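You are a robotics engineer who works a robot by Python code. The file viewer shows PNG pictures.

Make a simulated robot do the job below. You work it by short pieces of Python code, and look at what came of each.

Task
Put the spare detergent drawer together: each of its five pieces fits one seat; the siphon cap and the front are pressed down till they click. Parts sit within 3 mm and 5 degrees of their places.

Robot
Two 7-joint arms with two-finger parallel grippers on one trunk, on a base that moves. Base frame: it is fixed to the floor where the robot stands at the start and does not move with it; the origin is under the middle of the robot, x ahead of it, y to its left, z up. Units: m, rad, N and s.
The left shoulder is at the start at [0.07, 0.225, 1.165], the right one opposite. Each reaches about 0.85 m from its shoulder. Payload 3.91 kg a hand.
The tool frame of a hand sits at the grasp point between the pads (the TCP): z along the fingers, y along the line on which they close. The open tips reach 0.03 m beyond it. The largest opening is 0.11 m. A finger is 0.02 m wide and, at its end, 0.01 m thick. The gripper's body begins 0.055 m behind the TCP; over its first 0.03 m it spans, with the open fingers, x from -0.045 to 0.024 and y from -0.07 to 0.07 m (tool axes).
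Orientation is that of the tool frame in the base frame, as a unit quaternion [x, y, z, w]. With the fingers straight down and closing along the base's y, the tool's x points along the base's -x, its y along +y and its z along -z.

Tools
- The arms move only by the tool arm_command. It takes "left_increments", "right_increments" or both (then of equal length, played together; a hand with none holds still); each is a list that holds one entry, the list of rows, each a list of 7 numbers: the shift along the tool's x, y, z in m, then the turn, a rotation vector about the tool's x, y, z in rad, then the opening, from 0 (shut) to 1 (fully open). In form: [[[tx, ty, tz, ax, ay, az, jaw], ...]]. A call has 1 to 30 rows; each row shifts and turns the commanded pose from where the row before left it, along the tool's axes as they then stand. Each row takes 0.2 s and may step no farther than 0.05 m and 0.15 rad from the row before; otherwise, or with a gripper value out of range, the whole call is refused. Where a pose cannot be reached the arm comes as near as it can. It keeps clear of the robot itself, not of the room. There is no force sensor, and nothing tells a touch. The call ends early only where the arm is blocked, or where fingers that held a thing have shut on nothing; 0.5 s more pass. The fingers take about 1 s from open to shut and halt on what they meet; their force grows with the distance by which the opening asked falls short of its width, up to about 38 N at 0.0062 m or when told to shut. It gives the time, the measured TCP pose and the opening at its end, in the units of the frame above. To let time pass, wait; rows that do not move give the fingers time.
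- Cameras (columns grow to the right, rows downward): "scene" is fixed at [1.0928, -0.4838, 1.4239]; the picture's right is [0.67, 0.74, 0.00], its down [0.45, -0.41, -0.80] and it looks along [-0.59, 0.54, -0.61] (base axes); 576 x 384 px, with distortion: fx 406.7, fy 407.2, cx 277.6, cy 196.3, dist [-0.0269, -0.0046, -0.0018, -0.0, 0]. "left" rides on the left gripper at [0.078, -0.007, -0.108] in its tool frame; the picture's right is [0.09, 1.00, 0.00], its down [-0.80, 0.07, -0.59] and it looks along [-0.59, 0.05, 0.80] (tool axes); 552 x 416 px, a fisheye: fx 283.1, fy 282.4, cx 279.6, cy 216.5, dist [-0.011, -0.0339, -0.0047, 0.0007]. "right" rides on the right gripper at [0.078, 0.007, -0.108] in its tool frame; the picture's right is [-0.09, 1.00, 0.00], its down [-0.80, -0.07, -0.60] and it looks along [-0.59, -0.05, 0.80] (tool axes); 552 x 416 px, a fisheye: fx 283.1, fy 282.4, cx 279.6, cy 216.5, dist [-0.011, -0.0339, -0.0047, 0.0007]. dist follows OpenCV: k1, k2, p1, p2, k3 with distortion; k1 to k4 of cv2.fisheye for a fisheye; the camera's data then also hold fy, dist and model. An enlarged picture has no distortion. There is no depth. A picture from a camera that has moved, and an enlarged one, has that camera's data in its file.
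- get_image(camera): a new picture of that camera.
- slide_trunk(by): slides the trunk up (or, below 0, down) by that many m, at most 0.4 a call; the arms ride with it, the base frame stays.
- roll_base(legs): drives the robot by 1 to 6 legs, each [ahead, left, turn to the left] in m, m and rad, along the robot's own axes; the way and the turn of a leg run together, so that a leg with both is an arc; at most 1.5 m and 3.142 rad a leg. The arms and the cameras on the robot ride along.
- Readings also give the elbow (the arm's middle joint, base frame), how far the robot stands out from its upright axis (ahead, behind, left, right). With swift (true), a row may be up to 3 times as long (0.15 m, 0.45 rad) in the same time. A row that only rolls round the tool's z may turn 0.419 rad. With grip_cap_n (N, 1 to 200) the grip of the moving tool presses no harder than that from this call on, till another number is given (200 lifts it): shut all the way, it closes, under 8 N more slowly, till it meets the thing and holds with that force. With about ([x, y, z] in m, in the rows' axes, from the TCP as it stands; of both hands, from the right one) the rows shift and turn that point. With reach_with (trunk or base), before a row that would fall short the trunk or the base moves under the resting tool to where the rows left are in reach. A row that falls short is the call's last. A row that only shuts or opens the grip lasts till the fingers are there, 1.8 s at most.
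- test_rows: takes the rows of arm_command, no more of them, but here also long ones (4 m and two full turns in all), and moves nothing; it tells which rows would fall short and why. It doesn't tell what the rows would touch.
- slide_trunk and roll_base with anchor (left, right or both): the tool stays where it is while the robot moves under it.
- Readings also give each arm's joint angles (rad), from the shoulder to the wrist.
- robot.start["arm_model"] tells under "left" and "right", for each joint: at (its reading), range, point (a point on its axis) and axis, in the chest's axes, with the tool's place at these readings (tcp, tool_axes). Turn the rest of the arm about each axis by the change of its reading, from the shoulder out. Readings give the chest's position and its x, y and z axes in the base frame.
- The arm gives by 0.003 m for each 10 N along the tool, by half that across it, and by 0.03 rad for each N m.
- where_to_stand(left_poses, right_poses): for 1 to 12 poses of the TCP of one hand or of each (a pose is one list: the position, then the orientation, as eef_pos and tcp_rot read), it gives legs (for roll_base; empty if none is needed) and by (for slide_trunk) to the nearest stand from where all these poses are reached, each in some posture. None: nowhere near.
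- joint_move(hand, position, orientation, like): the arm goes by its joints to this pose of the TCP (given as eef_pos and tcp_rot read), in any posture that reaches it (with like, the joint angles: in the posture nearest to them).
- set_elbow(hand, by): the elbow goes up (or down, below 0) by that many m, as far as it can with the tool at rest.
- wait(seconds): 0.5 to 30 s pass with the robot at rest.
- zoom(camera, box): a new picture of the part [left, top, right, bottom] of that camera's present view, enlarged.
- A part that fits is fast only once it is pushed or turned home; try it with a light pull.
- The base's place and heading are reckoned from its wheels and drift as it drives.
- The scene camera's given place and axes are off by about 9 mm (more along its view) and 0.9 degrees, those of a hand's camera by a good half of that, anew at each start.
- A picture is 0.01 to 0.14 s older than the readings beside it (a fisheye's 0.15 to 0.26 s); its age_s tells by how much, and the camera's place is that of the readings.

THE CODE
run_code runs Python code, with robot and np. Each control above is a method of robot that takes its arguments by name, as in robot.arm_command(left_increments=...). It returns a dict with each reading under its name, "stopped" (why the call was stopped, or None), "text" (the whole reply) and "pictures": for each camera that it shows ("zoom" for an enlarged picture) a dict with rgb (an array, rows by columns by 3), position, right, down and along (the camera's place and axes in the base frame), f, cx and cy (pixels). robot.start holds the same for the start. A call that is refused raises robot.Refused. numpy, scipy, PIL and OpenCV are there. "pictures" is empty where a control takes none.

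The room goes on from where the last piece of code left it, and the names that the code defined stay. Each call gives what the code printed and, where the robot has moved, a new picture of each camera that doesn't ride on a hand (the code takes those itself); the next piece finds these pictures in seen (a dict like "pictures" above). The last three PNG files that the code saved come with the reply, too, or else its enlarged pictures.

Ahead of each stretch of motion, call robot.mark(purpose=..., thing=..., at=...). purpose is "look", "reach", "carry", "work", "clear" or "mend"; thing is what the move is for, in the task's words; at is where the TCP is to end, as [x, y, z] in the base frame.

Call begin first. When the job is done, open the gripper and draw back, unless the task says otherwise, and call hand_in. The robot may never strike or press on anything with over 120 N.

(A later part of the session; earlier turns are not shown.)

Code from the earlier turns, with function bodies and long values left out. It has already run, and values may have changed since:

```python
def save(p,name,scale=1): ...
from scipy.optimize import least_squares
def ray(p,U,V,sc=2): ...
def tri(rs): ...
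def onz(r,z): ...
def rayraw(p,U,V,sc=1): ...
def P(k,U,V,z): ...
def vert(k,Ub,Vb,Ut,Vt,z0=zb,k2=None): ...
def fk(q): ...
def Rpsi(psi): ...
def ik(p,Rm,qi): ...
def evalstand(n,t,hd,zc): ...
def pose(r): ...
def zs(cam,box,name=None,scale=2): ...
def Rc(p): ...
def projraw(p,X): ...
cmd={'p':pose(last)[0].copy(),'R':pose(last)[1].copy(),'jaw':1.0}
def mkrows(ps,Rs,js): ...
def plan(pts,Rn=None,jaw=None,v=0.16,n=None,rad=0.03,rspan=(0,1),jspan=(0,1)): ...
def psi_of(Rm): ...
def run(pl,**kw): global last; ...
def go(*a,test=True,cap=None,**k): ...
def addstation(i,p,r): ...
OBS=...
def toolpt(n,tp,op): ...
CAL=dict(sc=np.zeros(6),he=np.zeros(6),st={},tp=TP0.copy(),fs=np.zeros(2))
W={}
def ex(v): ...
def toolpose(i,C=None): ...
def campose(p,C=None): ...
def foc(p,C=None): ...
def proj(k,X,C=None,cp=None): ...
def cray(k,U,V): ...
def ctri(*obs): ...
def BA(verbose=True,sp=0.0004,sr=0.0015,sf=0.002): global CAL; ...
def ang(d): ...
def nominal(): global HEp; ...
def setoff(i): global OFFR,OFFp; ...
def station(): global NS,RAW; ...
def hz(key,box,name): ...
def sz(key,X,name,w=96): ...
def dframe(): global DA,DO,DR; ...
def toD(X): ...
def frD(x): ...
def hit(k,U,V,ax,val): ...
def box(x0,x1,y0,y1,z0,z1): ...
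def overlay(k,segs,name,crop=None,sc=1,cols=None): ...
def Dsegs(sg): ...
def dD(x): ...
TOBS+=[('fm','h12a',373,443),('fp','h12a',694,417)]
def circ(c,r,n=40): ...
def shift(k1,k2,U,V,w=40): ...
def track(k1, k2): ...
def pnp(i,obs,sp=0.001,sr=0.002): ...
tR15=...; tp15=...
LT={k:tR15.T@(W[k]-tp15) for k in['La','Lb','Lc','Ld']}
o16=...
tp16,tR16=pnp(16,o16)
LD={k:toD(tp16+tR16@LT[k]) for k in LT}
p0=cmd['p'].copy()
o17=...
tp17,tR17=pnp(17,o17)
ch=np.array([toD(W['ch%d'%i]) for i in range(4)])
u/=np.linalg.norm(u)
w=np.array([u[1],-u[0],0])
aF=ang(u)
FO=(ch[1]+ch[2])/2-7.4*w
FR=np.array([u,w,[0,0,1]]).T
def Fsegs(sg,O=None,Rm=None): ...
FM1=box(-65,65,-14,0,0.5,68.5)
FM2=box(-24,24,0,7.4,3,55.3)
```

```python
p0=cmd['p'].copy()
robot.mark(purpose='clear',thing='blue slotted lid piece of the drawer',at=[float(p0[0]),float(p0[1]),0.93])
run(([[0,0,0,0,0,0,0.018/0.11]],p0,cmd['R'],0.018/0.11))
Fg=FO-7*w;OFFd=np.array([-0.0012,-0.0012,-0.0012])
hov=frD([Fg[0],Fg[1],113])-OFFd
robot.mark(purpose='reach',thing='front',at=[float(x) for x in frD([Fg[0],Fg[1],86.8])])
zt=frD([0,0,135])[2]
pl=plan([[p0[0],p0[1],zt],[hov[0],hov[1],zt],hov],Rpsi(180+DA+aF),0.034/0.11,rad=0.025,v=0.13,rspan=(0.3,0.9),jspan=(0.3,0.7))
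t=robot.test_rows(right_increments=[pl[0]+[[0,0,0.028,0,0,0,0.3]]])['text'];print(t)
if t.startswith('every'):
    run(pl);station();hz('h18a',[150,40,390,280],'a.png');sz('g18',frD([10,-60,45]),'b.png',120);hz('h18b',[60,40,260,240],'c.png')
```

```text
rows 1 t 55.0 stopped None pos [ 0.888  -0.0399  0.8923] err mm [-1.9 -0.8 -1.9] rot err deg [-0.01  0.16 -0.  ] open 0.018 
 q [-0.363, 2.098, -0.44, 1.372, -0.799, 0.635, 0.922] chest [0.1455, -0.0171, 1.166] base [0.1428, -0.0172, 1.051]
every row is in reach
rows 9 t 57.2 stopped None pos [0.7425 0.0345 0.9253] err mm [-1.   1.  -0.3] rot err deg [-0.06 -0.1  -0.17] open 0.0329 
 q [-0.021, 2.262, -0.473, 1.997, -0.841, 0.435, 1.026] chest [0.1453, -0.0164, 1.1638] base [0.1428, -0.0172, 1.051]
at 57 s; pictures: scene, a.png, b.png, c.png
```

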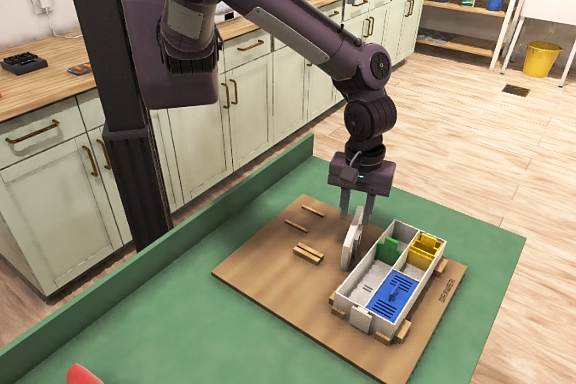

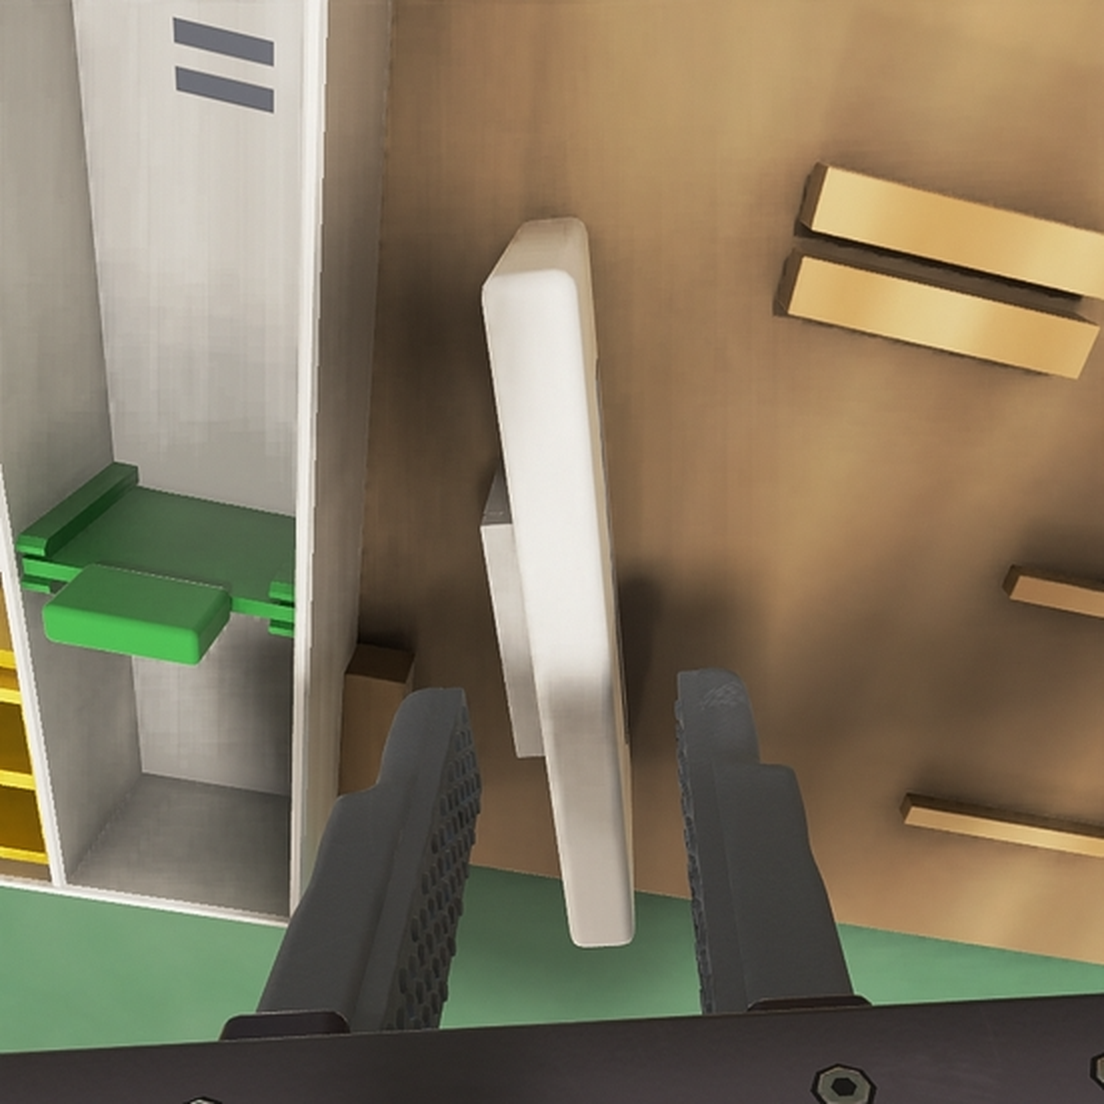

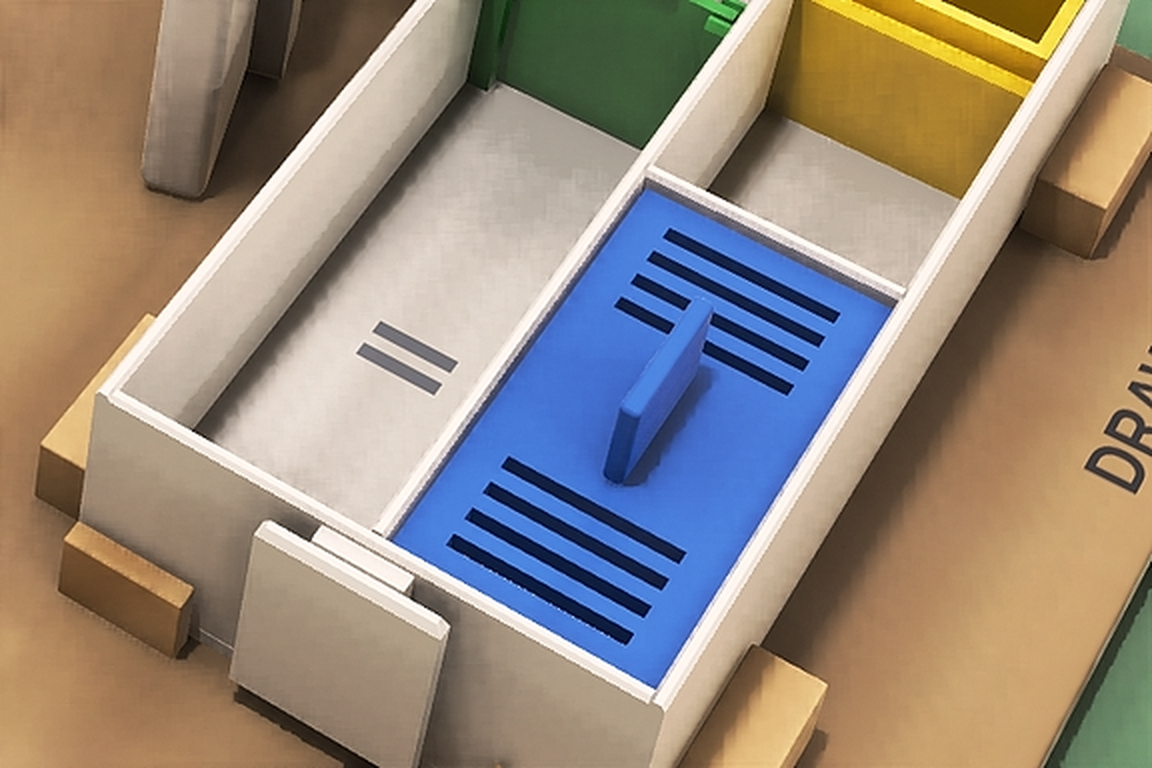

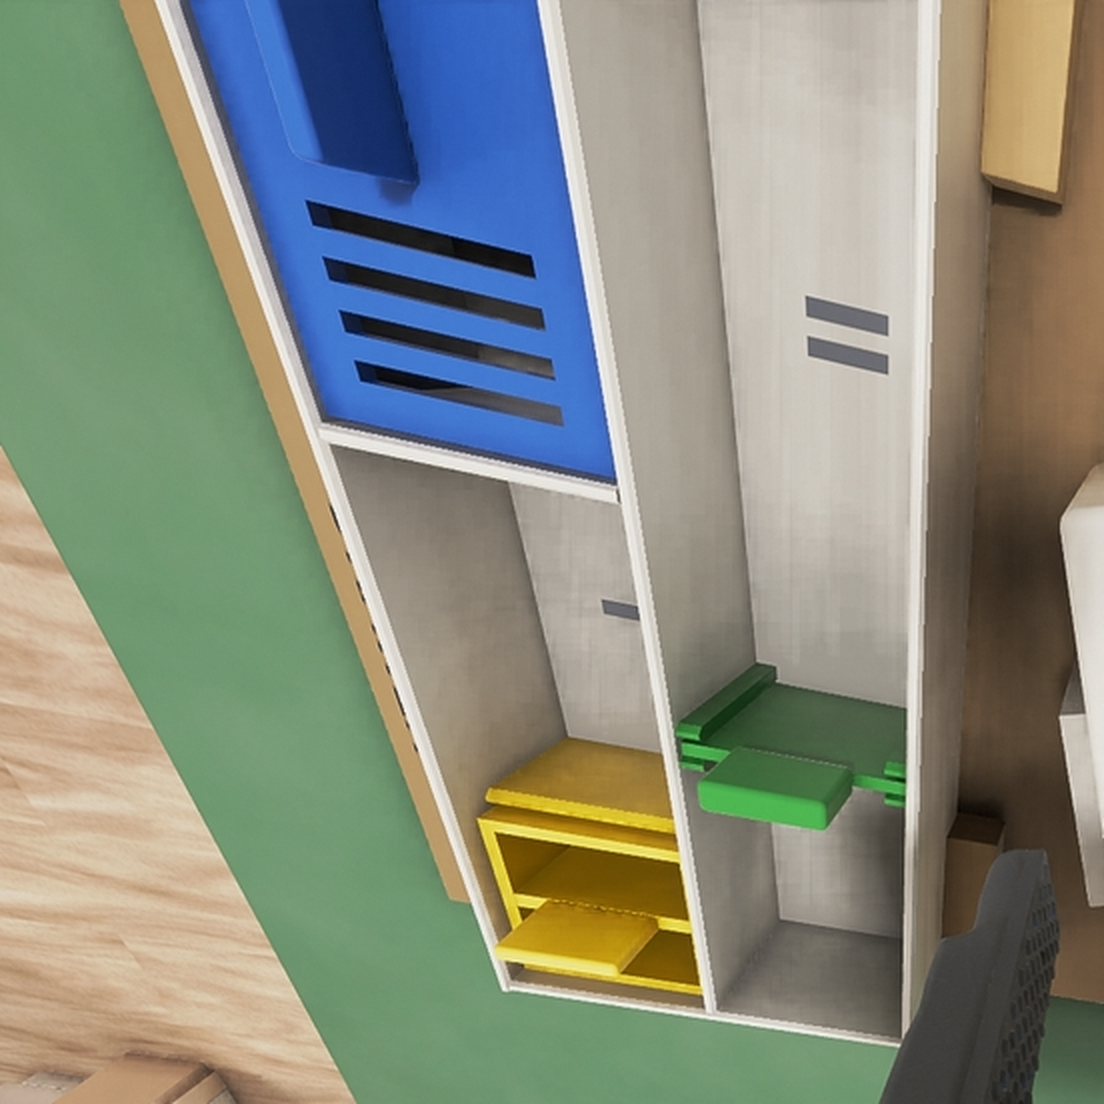

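```python
o18=[('ch1','h18a',481,526),('ch2','h18a',519,757),('w4','h18a',907,808),('w3','h18a',903,824),('m3','h18a',407,682),('m2','h18b',1057,193)]
tp18,tR18=pnp(18,o18);setoff(18);print(toD(tp18),Fg)
FM1=box(-64,64,-14,0,0.5,68.5)
overlay('h18a',[Fsegs(FM1),Fsegs(FM2)],'c.png')
tgt=frD([Fg[0],Fg[1],86.8])
pl=plan([tgt-OFFp],OFFR.T@Rpsi(180+DA+aF),0.026/0.11,v=0.045)
rows=pl[0]+[[0,0,0,0,0,0,0.026/0.11],[0,0,0,0,0,0,0.0]]
if np.linalg.norm(toD(tp18)[:2]-Fg[:2])<4:
    run((rows,pl[1],pl[2],0.0))
    station();hz('h19a',[150,40,390,280],'a.png');sz('g19',frD([Fg[0],Fg[1],50]),'b.png',120)
```

```text
pnp 18 [-0.8 -1.   2.5 -1.4 -0.7  4.4] sd [0.19 0.23 0.31 1.95 1.72 1.49] maxres 4.4
true [0.7413 0.0327 0.9271] psi 296.37 zaxis [ 0.0027 -0.0023 -1.    ] off mm [-2.21 -0.81  1.51] deg [-0.13 -0.15  0.12]
[-106.0781   34.1724  115.7051] [-105.1547   33.6152    0.    ]
rows 6 t 58.8 stopped None pos [0.743  0.0316 0.8966] err mm [-1.5 -1.5 -0.1] rot err deg [-0.29 -0.19 -0.05] open 0.013 
 q [-0.084, 2.201, -0.471, 1.972, -0.817, 0.375, 1.018] chest [0.1435, -0.0164, 1.1635] base [0.1428, -0.0172, 1.051]
at 59 s; pictures: scene, c.png, a.png, b.png
```

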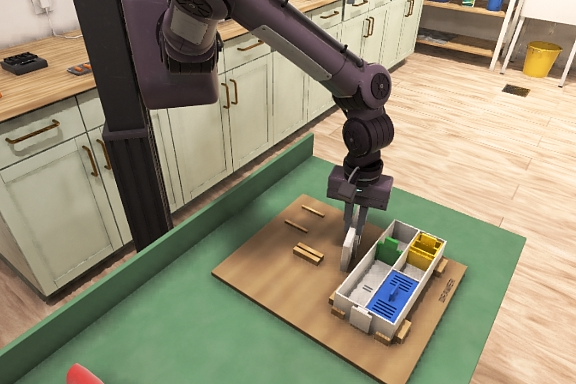

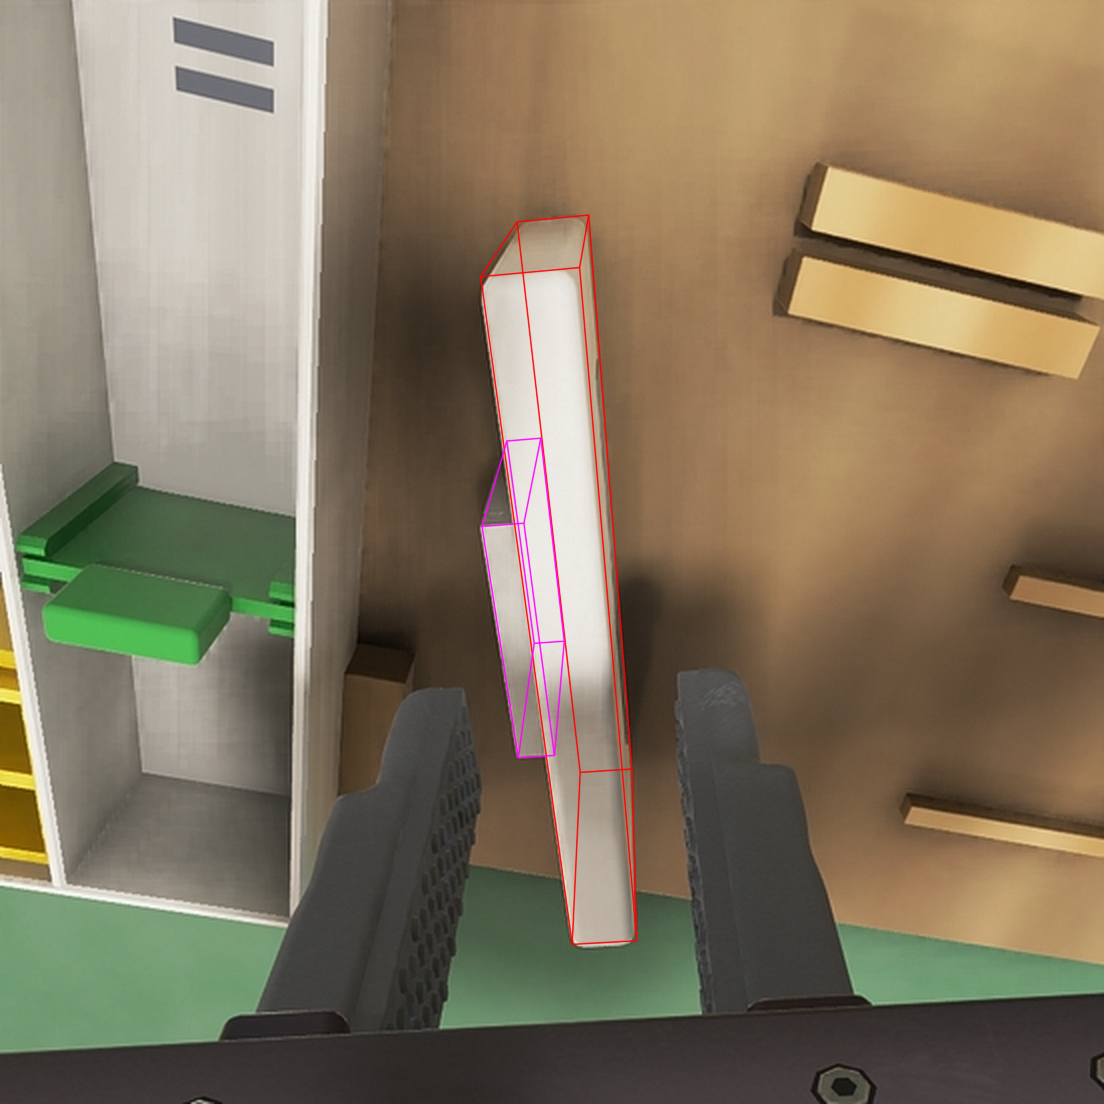

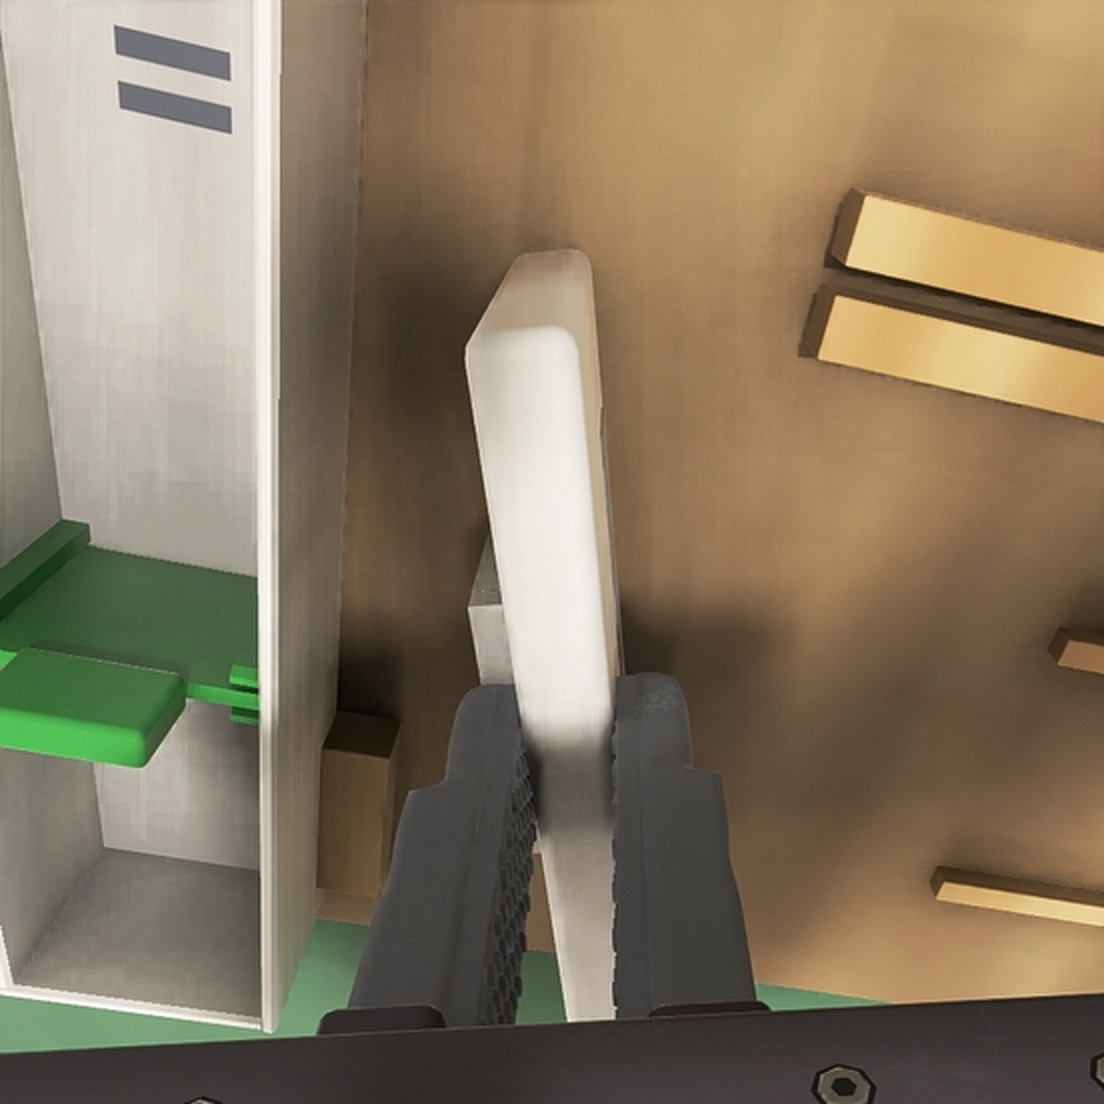

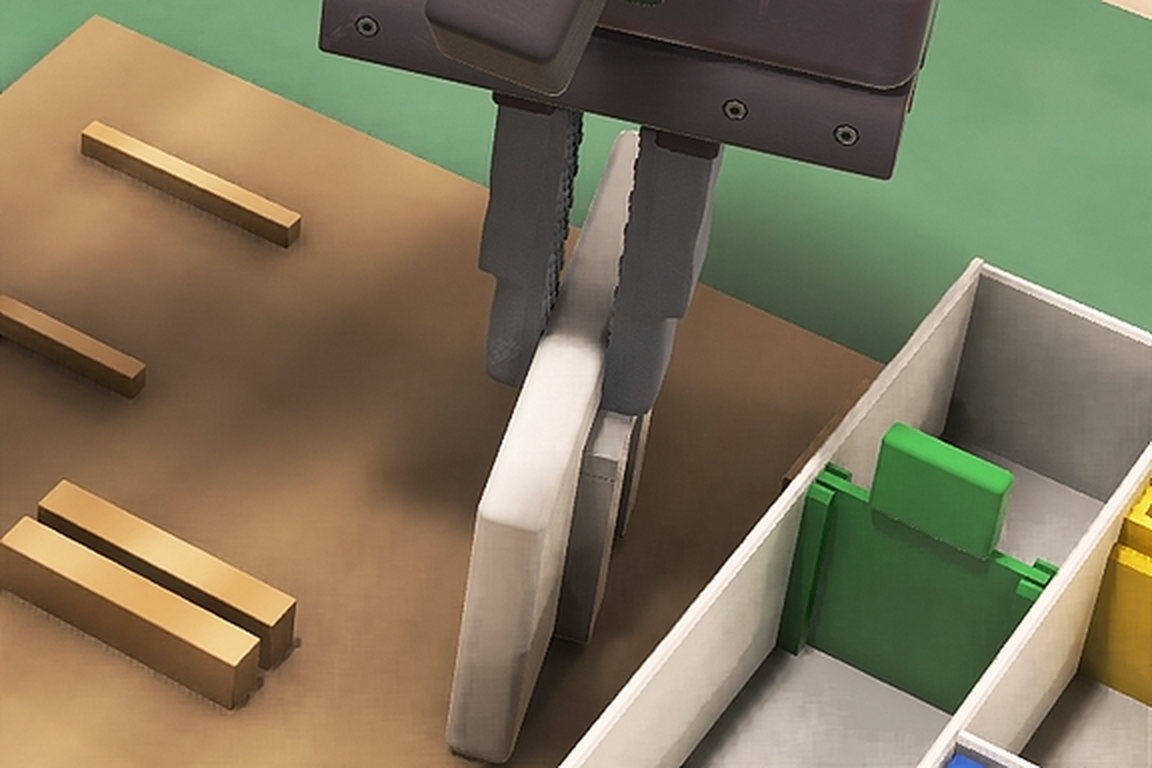

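```python
OFFd=np.array([-0.0003,-0.0015,-0.0012])
hov=frD([-0.1,-134.35,144])-OFFd
p0=cmd['p'].copy();zt=frD([0,0,182])[2]
pl=plan([[p0[0],p0[1],zt],[hov[0],hov[1],zt],hov],Rpsi(360+DA-0.1),rad=0.025,v=0.11,rspan=(0.28,0.85))
t=robot.test_rows(right_increments=[pl[0]+[[0,0,0.07,0,0,0,0]]])['text'];print(t)
robot.mark(purpose='carry',thing='front',at=[float(x) for x in frD([-0.1,-134.35,86])])
if t.startswith('every'):
    run(pl);station();hz('h20a',[150,40,390,280],'a.png');sz('g20',frD([0,-130,60]),'b.png',130);hz('h20b',[170,70,300,200],'c.png')
```

```text
every row is in reach
rows 19 t 63.0 stopped None pos [ 0.8746 -0.1149  0.9559] err mm [-1.1 -1.9 -0.7] rot err deg [ 0.13 -0.22  0.03] open 0.0129 
 q [-0.079, 2.285, -0.834, 1.499, -0.663, 0.764, -0.682] chest [0.1444, -0.0187, 1.1646] base [0.1428, -0.0172, 1.051]
at 63 s; pictures: scene, a.png, b.png, c.png
```

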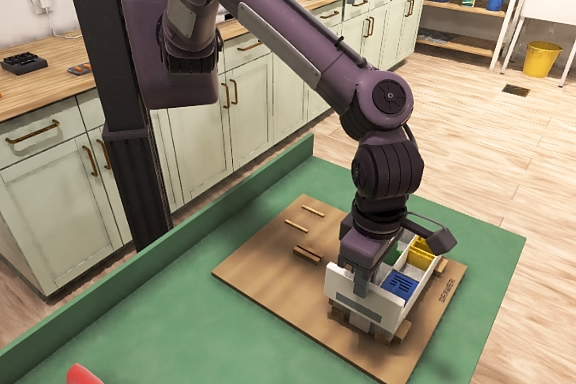

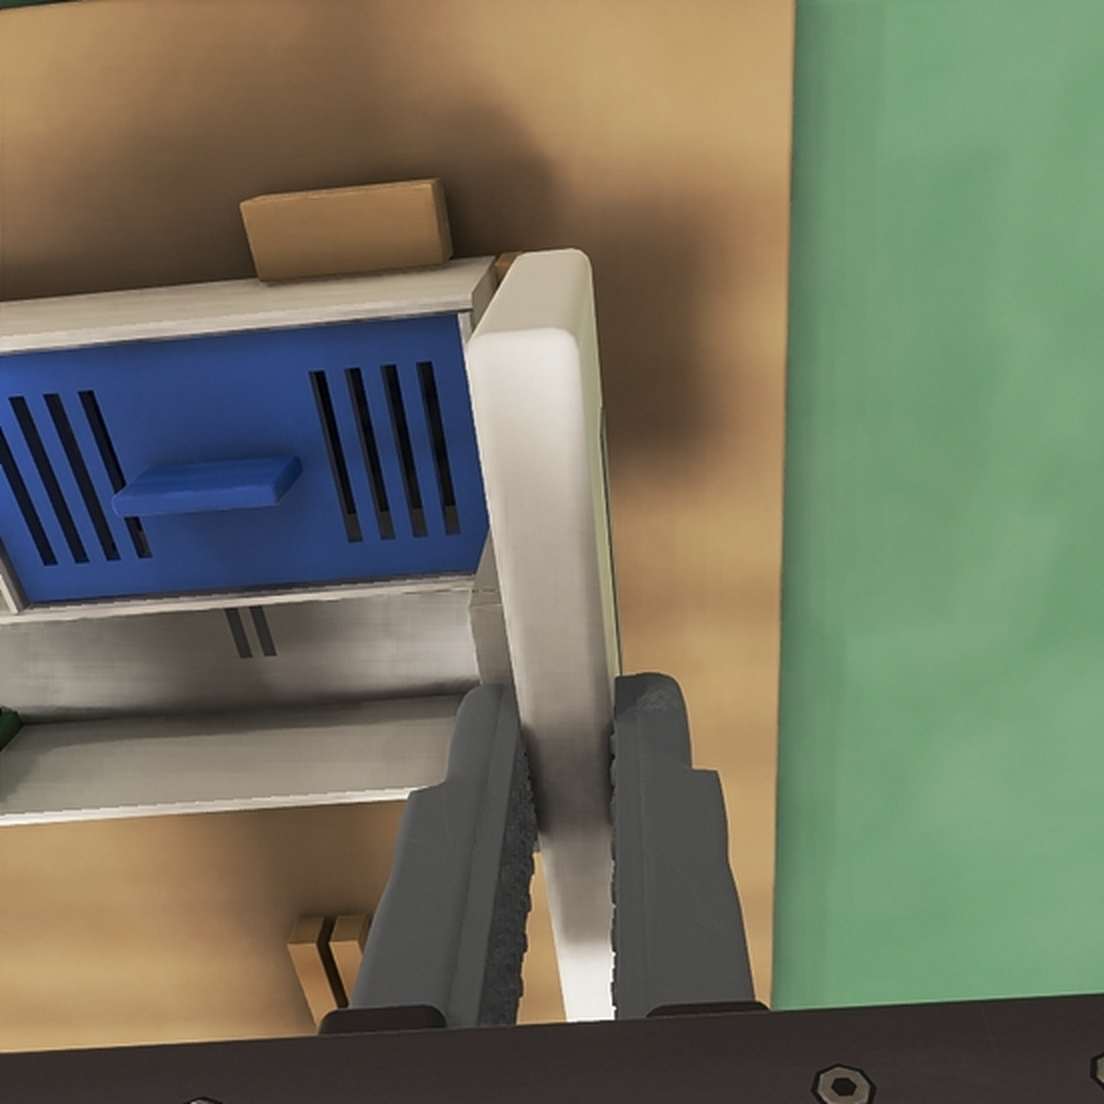

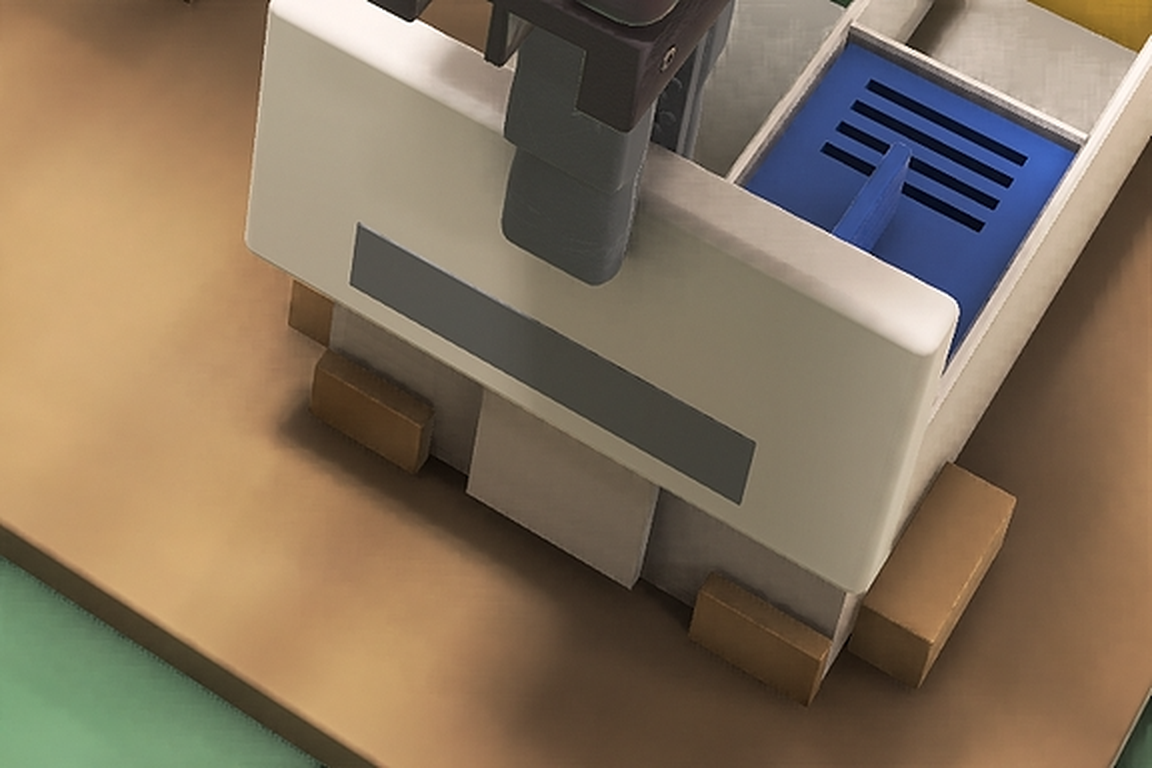

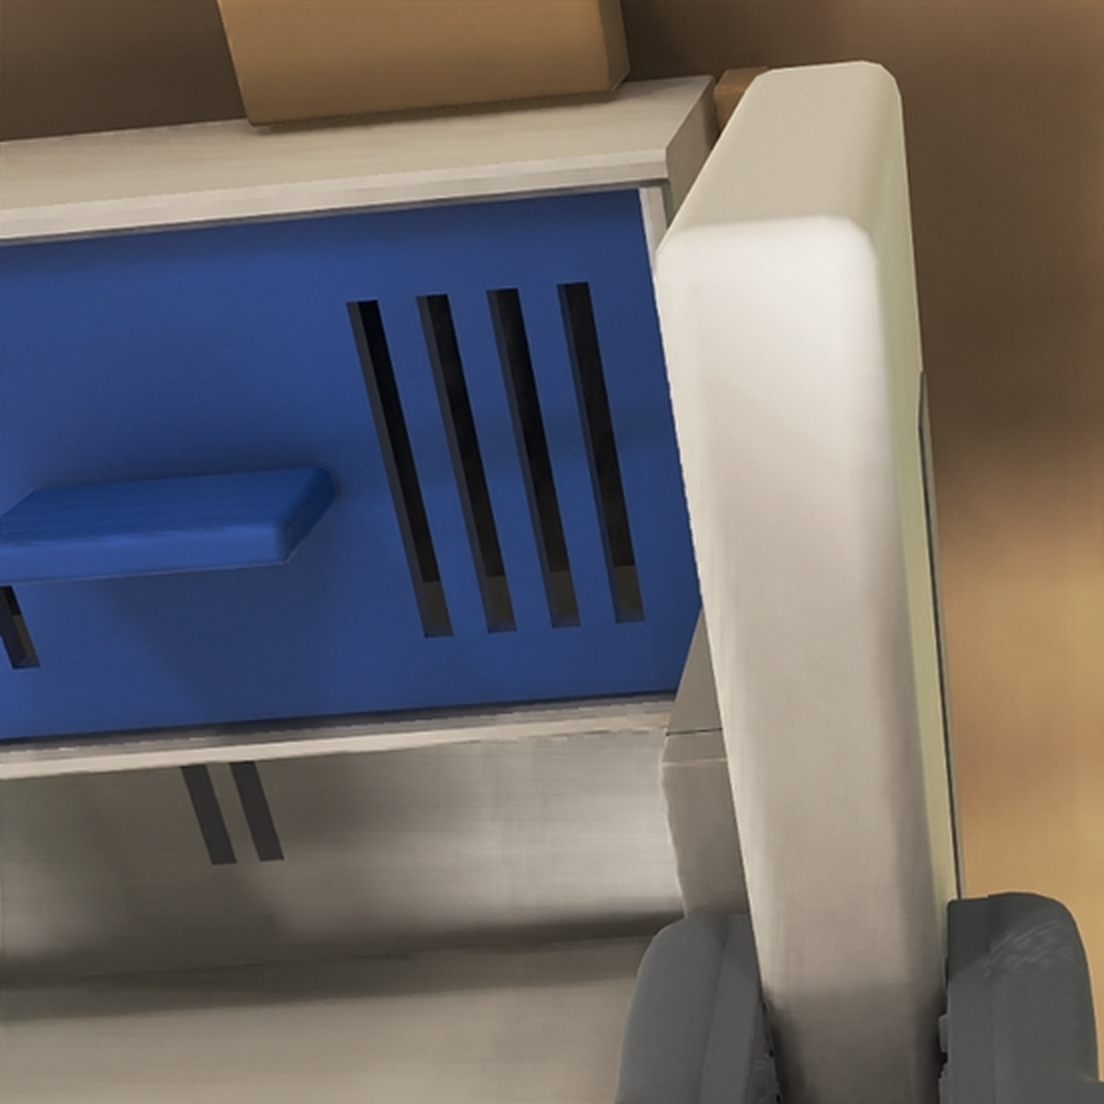

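```python
sz('g20b',frD([0,-135,45]),'b.png',80)
for n,k,U,V in o18: OBS[n]+=[(k,U,V)]
OBS['w4']+=[('h19a',936,883)];OBS['w3']+=[('h19a',933,899)];OBS['m3']+=[('h19a',391,756)];OBS['m4']+=[('h19a',378,896)]
OBS['k3']=[('g19',237,666),('h19a',863,196),('h18a',829,168)];OBS['k4']=[('g19',297,601),('h19a',818,359),('h18a',787,315)]
OBS['n1']=[('g20',1016,497),('dr3',1029,274),('h20a',240,202)];OBS['n2']=[('g20',931,642),('dr3',916,470),('h20a',432,182)]
OBS['n3']=[('g20',951,462),('dr3',940,224),('h20a',260,281)]
OBS['q1']=[('g18',445,545),('h20b',644,620)];OBS['q2']=[('g18',627,646),('h20b',586,282)];OBS['q3']=[('g18',510,457),('h20b',425,638)];OBS['q4']=[('g18',687,552),('h20b',346,303)]
OBS['j0']=[('g18',356,352),('h20b',284,859),('h18a',274,42),('h19a',230,53)];OBS['j5']=[('g18',381,321),('h20b',213,865),('h18a',274,113),('h19a',232,134)]
OBS['Db2']=[('g18',665,711),('h20b',666,150)]
TOBS+=[('s1','g19',846,134),('s2','g19',735,110),('s4','g19',367,26)]
keep={i:CAL['st'][i].copy() for i in (15,16,17)}
BA(sp=0.0008);CAL['st'].update(keep);setoff(20);dframe()
for k in['q1','q2','q3','q4','Db2','Db','j0','i0','j5','i5','n1','n2','T1','T2','T10','T20','N1','N2','ch0','ch1','ch2','ch3']: print(k,toD(W[k]).round(2))
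print('tcp',toD(toolpose(20)[0]),toD(toolpose(19)[0]))
print('T now',hit('g20',467,491,2,toD(W['T10'])[2]),hit('g20',632,589,2,toD(W['T20'])[2]))
tp20,tR20=toolpose(20);t19=toD(toolpose(19)[0])
FR20=DR.T@tR20@np.diag([-1,-1,-1.]);FO20=toD(tp20)+FR20@np.array([0,7,-t19[2]])
print(FO20,FR20)
overlay('h20b',[Fsegs(FM1,FO20,FR20),Fsegs(FM2,FO20,FR20)],'a.png')
```

```text
Ya0 p1 [0.9 3.1]
Da h10b [1.6 2.7]
Dd dr2 [-3.7 -0.1]
w4 h18a [ 3.9 -1.7]
w4 h19a [ 5.9 -1.6]
cap dr3 [3.1 0.3]
cap h4c [2.1 3.2]
cap h10a [-1.3 -3.6]
k2 h3a [ 2.8 -1.1]
m1 dr1 [ 3.2 -1. ]
m1 h12b [-2.6 -1.5]
rb dr2 [-2.8 -0.1]
rc dr2 [-1.3  2.8]
rd h9a [-0.   2.5]
T2 h11a [-5.2  0.5]
T10 dr1 [-2.7 -0.1]
fp h12a [-1.1  2.8]
cost 156.688846535642 486
sc [-0.0087 -0.0009 -0.0088 -0.0041 -0.0034 -0.0037] [0.0011 0.0012 0.0015 0.001  0.001  0.0011]
he [ 0.0078  0.0055 -0.0061  0.0045 -0.011  -0.0061] [0.0003 0.0001 0.0006 0.0006 0.0011 0.001 ]
tp [ 0.0236  0.0252  0.0459 -0.0645  0.0097  0.0292  0.0008] fs [-0.0004  0.0006] [0.0018 0.0012]
0 [-0.  0. -0. -0.  0. -0.]
1 [ 0.4  0.2 -0.6 -0.5 -1.3 -1. ]
2 [ 0.9  0.1 -1.1  1.1  0.8 -0.3]
3 [ 0.3  0.3 -0.4  1.   0.6  0. ]
4 [-0.5  1.1 -0.2  0.3 -0.2  1.5]
5 [ 0.1  0.9  0.4 -0.5 -0.3 -0.4]
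6 [-1.  -1.4 -0.1 -0.1  0.6 -1.8]
7 [-0.6 -0.3 -0.7  0.1  0.3 -0.4]
8 [-0.2  1.2 -0.5  1.4 -0.8  1.7]
9 [-0.3 -0.7  1.7 -0.9  0.1  0.1]
10 [ 1.3 -0.3 -0.2  0.4  0.7 -0.6]
11 [-0.1 -0.   0.3  0.8  0.4 -1.3]
12 [ 0.4 -0.4  0.  -0.5  0.3  0.2]
13 [ 0.4 -0.5  0.4  0.3  0.1 -0.6]
14 [-0.1  1.  -0.3  0.3 -0.1 -0.3]
15 [-0. -0. -0.  0. -0.  0.]
16 [-0.  0.  0. -0. -0.  0.]
17 [-0.  0.  0.  0.  0. -0.]
18 [-0.4 -1.1  2.1 -0.7 -0.3  2.5]
19 [ 0.2 -0.5 -0.   0.6 -0.1  1.4]
20 [-0.6  0.5  0.2  0.3  0.5 -0.5]
sd first pt [0.0003 0.0003 0.0006]
true [ 0.8745 -0.115   0.9558] psi 10.12 zaxis [ 0.0027  0.0022 -1.    ] off mm [-1.15 -2.03 -0.79] deg [ 0.13 -0.16  0.06]
q1 [   9.68 -109.28   48.77]
q2 [  43.64 -109.38   48.94]
q3 [  9.98 -85.39  49.34]
q4 [ 43.79 -85.61  49.48]
Db2 [  54.71 -119.4    51.55]
Db [  54.78 -120.22   52.59]
j0 [-35.66 -44.83   5.2 ]
i0 [-35.34 -45.54   4.94]
j5 [-35.69 -34.54   5.08]
i5 [-35.36 -35.16   4.96]
n1 [ 70.04 -70.22  16.24]
n2 [  70.12 -109.95   16.27]
T1 [ -17.67 -127.68   48.22]
T2 [  18.2  -127.76   48.49]
T10 [ -17.67 -127.78    6.68]
T20 [  18.52 -127.98    7.3 ]
N1 [  -8.66 -120.55   50.59]
N2 [   9.27 -120.43   50.46]
ch0 [-91.93  12.46  54.94]
ch1 [-84.71  14.57  55.63]
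ch2 [-98.07  60.55  55.31]
ch3 [-105.11   58.42   55.39]
tcp [  -1.3077 -134.7864  144.6663] [-104.6277   32.1932   85.924 ]
T now [ -18.19 -126.69    6.68] [  18.17 -127.26    7.3 ]
[  -1.0411 -127.6426   58.7545] [[-1.      0.0006 -0.0031]
 [ 0.0006  1.     -0.0017]
 [-0.0031  0.0017  1.    ]]
at 63 s; pictures: b.png, a.png
```

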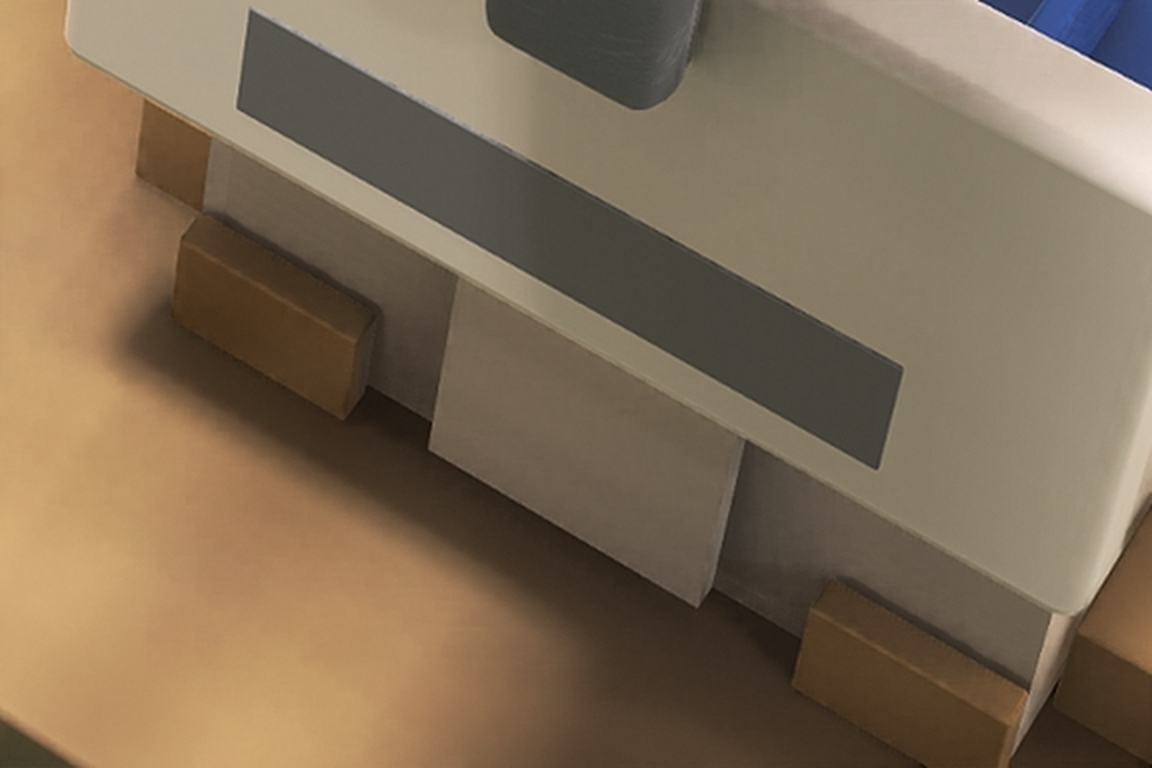

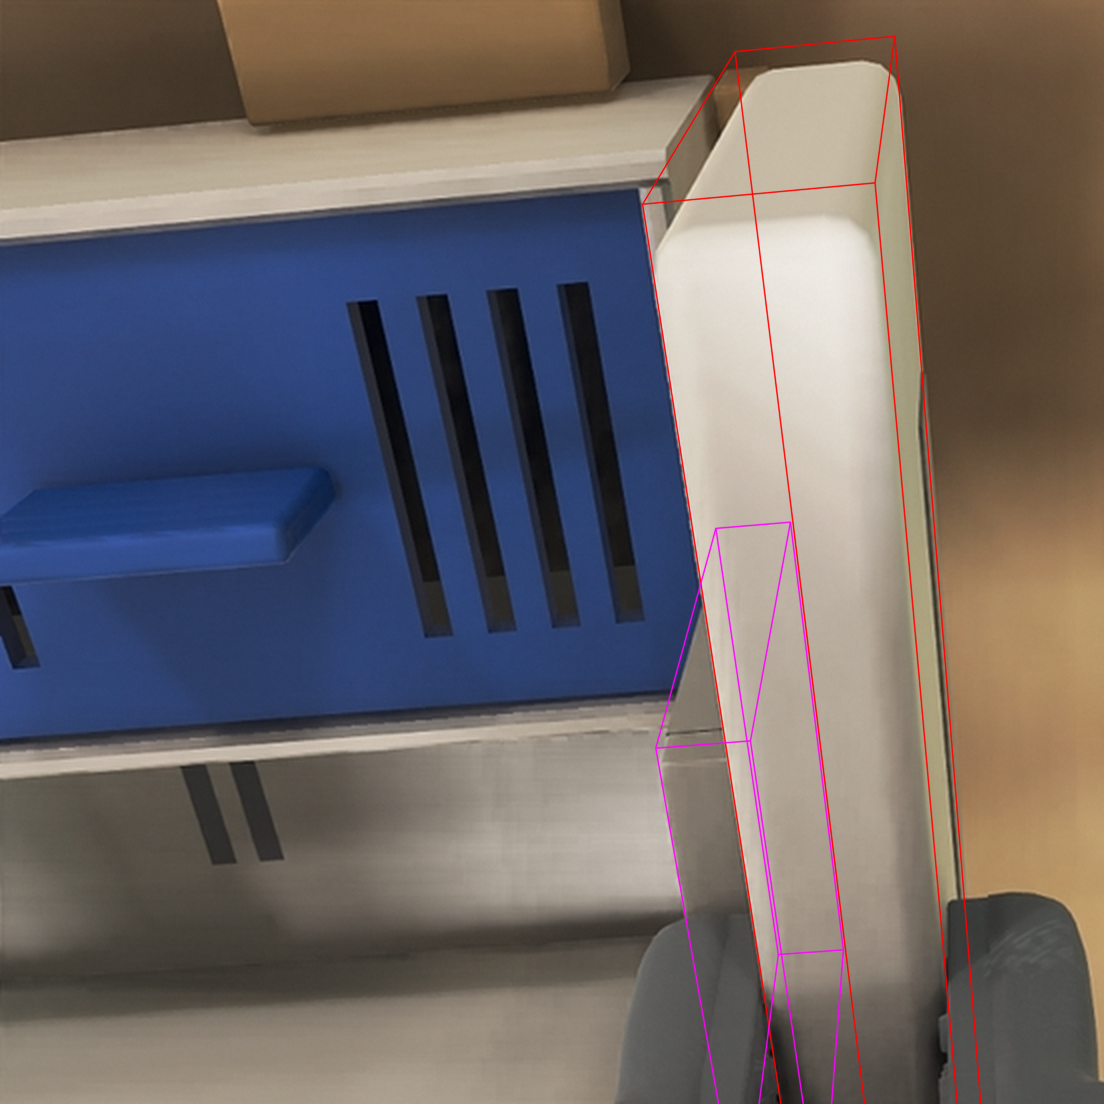

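```python
tp19,tR19=toolpose(19)
# fit front pose (in drawer mm frame) from silhouettes, first at its start place, then in the hover
def edge_res(k,U,V,A,d,r,O,Rm):
    o,dd=cray(k,U,V);o=toD(o);dd=dd@DR;A=O+Rm@np.array(A);d=Rm@np.array(d,float);n_=np.cross(dd,d);n_/=np.linalg.norm(n_)
    return abs(np.dot(A-o,n_))-r
def pt_res(k,U,V,A,O,Rm):
    o,dd=cray(k,U,V);o=toD(o);dd=dd@DR;return np.cross(O+Rm@np.array(A)-o,dd)
def f(x):
    O0=FO+np.r_[x[0:2],0];R0_=ex([0,0,x[2]/100])@FR
    O=FO20+x[3:6];Rm=ex(x[6:9]/100)@FR20
    r,Lh,H,cd,sl,z1,z2,so,T=x[9:18];X=[1,0,0];Z=[0,0,1];Yv=[0,1,0];zb_=0.5
    res=[]
    for k,U,V,A,d in [('h4d',150,578,[0,-T+r,H-r],X),('h4d',977,0,[0,-T+r,H-r],X),('h4d',260,746,[-Lh+r,-r,0],Z),('h4d',560,782,[-Lh+r,-r,0],Z),
        ('h18a',483,300,[0,-r,H-r],X),('h18a',569,935,[0,-r,H-r],X),('h18a',588,240,[0,-T+r,zb_+r],X),('h18a',602,946,[Lh-r,0,H-r],Yv),('h18a',552,218,[-Lh+r,0,zb_+r],Yv),
        ('h8b',700,122,[0,-T+r,H-r],X),('h8b',950,0,[0,-T+r,H-r],X),('h8b',775,240,[0,-r,H-r],X),('h8b',1055,112,[0,-r,H-r],X),('h8b',706,193,[-Lh+r,0,H-r],Yv)]: res.append([edge_res(k,U,V,A,d,r,O0,R0_)])
    for n,A in [('ch0',[-24,0,55.4]),('ch1',[-24,cd,55.4]),('ch2',[24,cd,55.4]),('ch3',[24,0,55.4])]:
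        for k,U,V in OBS[n]: res.append(pt_res(k,U,V,A,O0,R0_))
    for k,U,V,A in [('h7a',806,932,[-sl,-T-so,z1]),('h7a',817,1011,[-sl,-T-so,z2]),('h1a',724,207,[sl,-T-so,z2]),('h1a',771,194,[sl,-T-so,z1])]: res.append(pt_res(k,U,V,A,O0,R0_)*0.4)
    for k,U,V,A,d in [('h20b',657,300,[0,-r,H-r],X),('h20b',699,585,[0,-r,H-r],X),('h20b',748,912,[0,-r,H-r],X),('h20b',752,84,[-Lh+r,-r,0],Z),('h20b',672,222,[-Lh+r,-r,0],Z),('h20b',903,120,[0,-T+r,zb_+r],X),('h20b',922,360,[0,-T+r,zb_+r],X),('h20b',820,65,[-Lh+r,0,zb_+r],Yv),
        ('g20',247,220,[Lh-r,-T+r,0],Z),('g20',267,20,[Lh-r,-T+r,0],Z),('g20b',457,276,[0,-T+r,zb_+r],X),('g20b',746,440,[0,-T+r,zb_+r],X),('g20',800,217,[0,-r,H-r],X),('g20',920,279,[0,-r,H-r],X)]: res.append([edge_res(k,U,V,A,d,r,O,Rm)])
    for k,U,V,A in [('h20b',661,764,[-24,cd,55.4]),('g20b',249,9,[sl,-T-so,z2]),('g20b',236,108,[sl,-T-so,z1]),('g20b',902,368,[-sl,-T-so,z2]),('g20b',878,470,[-sl,-T-so,z1])]: res.append(pt_res(k,U,V,A,O,Rm))
    return np.r_[np.concatenate(res)/0.15,x[6:9]/0.6,(T-14)/0.2,(so-0.3)/0.2]
o=least_squares(f,np.r_[np.zeros(3),-1.5,np.zeros(5),2.5,64,68.5,7.4,38,5,20,0.3,14],loss='soft_l1',f_scale=2);x=o.x
print(x,np.sqrt(np.diag(np.linalg.inv(o.jac.T@o.jac))).round(2));print((o.fun*0.15).round(2))
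FOh=FO20+x[3:6];FRh=ex(x[6:9]/100)@FR20;print(FOh,FRh)
print('T now',hit('g20b',428,448,2,7),hit('g20b',699,608,2,7),' before',hit('dr3',288,268,2,7),hit('dr3',509,400,2,7))
print(hit('h10a',1046,398,2,48.3),hit('h10a',961,262,2,7),hit('h10a',1000,402,2,48.3),hit('h10a',922,264,2,7))
```

```text
[-0.0854 -0.132  -0.2114 -0.7974 -0.8312  0.6749 -0.7267 -0.5517 -0.1092  0.7425 63.2119 71.3543  7.4242 39.9316  8.8477 26.3192  0.3872 13.4465] [0.05 0.05 0.1  0.09 0.18 0.25 0.22 0.24 0.23 0.1  0.09 0.27 0.07 0.08 0.3  0.29 0.16 0.1 ]
[-0.42 -0.01 -0.44 -0.42 -0.08  0.1   0.02 -0.25  0.81  0.15  0.22  0.18  0.16  0.26 -0.23 -0.07  0.03  0.29 -0.06 -0.02  0.23  0.16  0.07 -0.03
  0.06 -0.02  0.19 -0.13  0.05  0.28 -0.04  0.05  0.07  0.18  0.16  0.15 -0.2   0.08 -0.   -0.15 -0.06  0.06  0.08  0.06  0.04  0.06 -0.02 -0.16
  0.14  0.09 -0.06 -0.04 -0.02 -0.07  0.    0.02  0.05 -0.2   0.03  0.06 -0.25  0.03 -0.14 -0.2  -0.01 -0.15 -0.16 -0.03 -0.1   0.02  0.11 -0.56
 -0.14 -0.11 -0.11  0.14  0.05 -0.03 -0.09 -0.07 -0.11 -0.07  0.05 -0.08 -0.04 -0.15 -0.05  0.02 -0.04  0.05  0.05 -0.01  0.    0.   -0.11 -0.09
 -0.05 -0.18 -0.14 -0.03 -0.42  0.07]
[  -1.8385 -128.4738   59.4294] [[-1.      0.0017 -0.0086]
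 [ 0.0017  1.      0.0056]
 [-0.0086 -0.0056  0.9999]]
T now [ -18.1  -127.14    7.  ] [  18.09 -127.17    7.  ]  before [ -17.51 -127.67    7.  ] [  18.38 -127.91    7.  ]
[ -17.71 -124.3    48.3 ] [ -17.76 -124.35    7.  ] [ -17.71 -127.66   48.3 ] [ -17.89 -127.86    7.  ]
at 63 s; pictures: none, as the robot has not moved
```

```python
def edge_res(k,U,V,A,d,r,O,Rm):
    o,dd=cray(k,U,V);o=toD(o);dd=dd@DR;A=O+Rm@np.array(A);d=Rm@np.array(d,float);n_=np.cross(dd,d);n_/=np.linalg.norm(n_)
    if np.dot(O+Rm@np.array([0,-7,35])-o,n_)<0: n_=-n_
    return np.dot(A-o,n_)-r
o=least_squares(f,np.r_[np.zeros(3),-1.5,np.zeros(5),2.5,64,68.5,7.4,38,5,20,0.3,14],loss='soft_l1',f_scale=2);x=o.x
print(x,np.sqrt(np.diag(np.linalg.inv(o.jac.T@o.jac))).round(2));print((o.fun*0.15).round(2))
FOh=FO20+x[3:6];FRh=ex(x[6:9]/100)@FR20;print(FOh,FRh)
FM1=box(-x[10],x[10],-x[17],0,0.5,x[11])
overlay('h20b',[Fsegs(FM1,FOh,FRh),Fsegs(FM2,FOh,FRh)],'a.png');overlay('g20',[Fsegs(FM1,FOh,FRh),Fsegs(FM2,FOh,FRh),Dsegs(box(-18,18,-127.15,-123.7,7,50.5))],'b.png')
# lip thickness from the picture of the channel
O0=FO+np.r_[x[0:2],0];R0_=ex([0,0,x[2]/100])@FR
def hitF(k,U,V,ax,val):
    o_,d=cray(k,U,V);o_=R0_.T@(toD(o_)-O0);d=R0_.T@(d@DR);return (o_+d*(val-o_[ax])/d[ax]).round(2)
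a=hitF('h4d',879,685,1,x[12]);print('lip',a,hitF('h4d',868,659,0,a[0]),hitF('h4d',747,634,1,x[12]),hitF('h4d',880,555,1,x[12]),hitF('h4d',989,623,1,x[12]),hitF('h4d',806,730,1,x[12]),hitF('h4d',829,719,1,x[12]))
```

```text
[ 0.0012 -0.0962  0.005  -1.1024 -0.4098 -0.8855 -0.7954 -0.4024  0.0099  3.3424 63.9744 71.9296  7.3027 39.9725  9.696  27.1758  0.0169 13.866 ] [0.06 0.05 0.1  0.1  0.15 0.22 0.2  0.25 0.22 0.29 0.11 0.23 0.07 0.08 0.31 0.3  0.19 0.09]
[-0.05  0.16 -0.1  -0.07 -0.07  0.37 -0.11 -0.12  0.27  0.   -0.    0.06  0.13  0.16 -0.27  0.02  0.14  0.24  0.06 -0.07  0.21  0.17  0.09 -0.06
  0.07 -0.02  0.16 -0.12  0.04  0.25 -0.03  0.04  0.04  0.19  0.18  0.12 -0.19  0.07 -0.03 -0.14 -0.05  0.06  0.03  0.    0.03 -0.02 -0.   -0.17
  0.07  0.05 -0.08 -0.02  0.01 -0.09  0.04  0.01  0.04  0.06  0.04  0.04  0.02  0.04 -0.05 -0.06 -0.01 -0.06 -0.03 -0.02 -0.1   0.03  0.15 -0.18
  0.15  0.01 -0.02 -0.21  0.    0.01  0.03  0.06 -0.03 -0.06 -0.01  0.34  0.07 -0.05 -0.11 -0.06  0.07 -0.03 -0.04  0.09 -0.05 -0.06 -0.01 -0.17
 -0.12 -0.2  -0.1   0.   -0.1  -0.21]
[  -2.1435 -128.0524   57.8689] [[-1.      0.0005 -0.0071]
 [ 0.0005  1.      0.0063]
 [-0.0071 -0.0063  1.    ]]
lip [-9.8   7.3   2.24] [-9.8   4.15  1.6 ] [-9.52  7.3  49.05] [ 9.45  7.3  49.08] [9.34 7.3  2.09] [-23.84   7.3    0.51] [-20.04   7.3   -0.46]
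at 63 s; pictures: a.png, b.png
```

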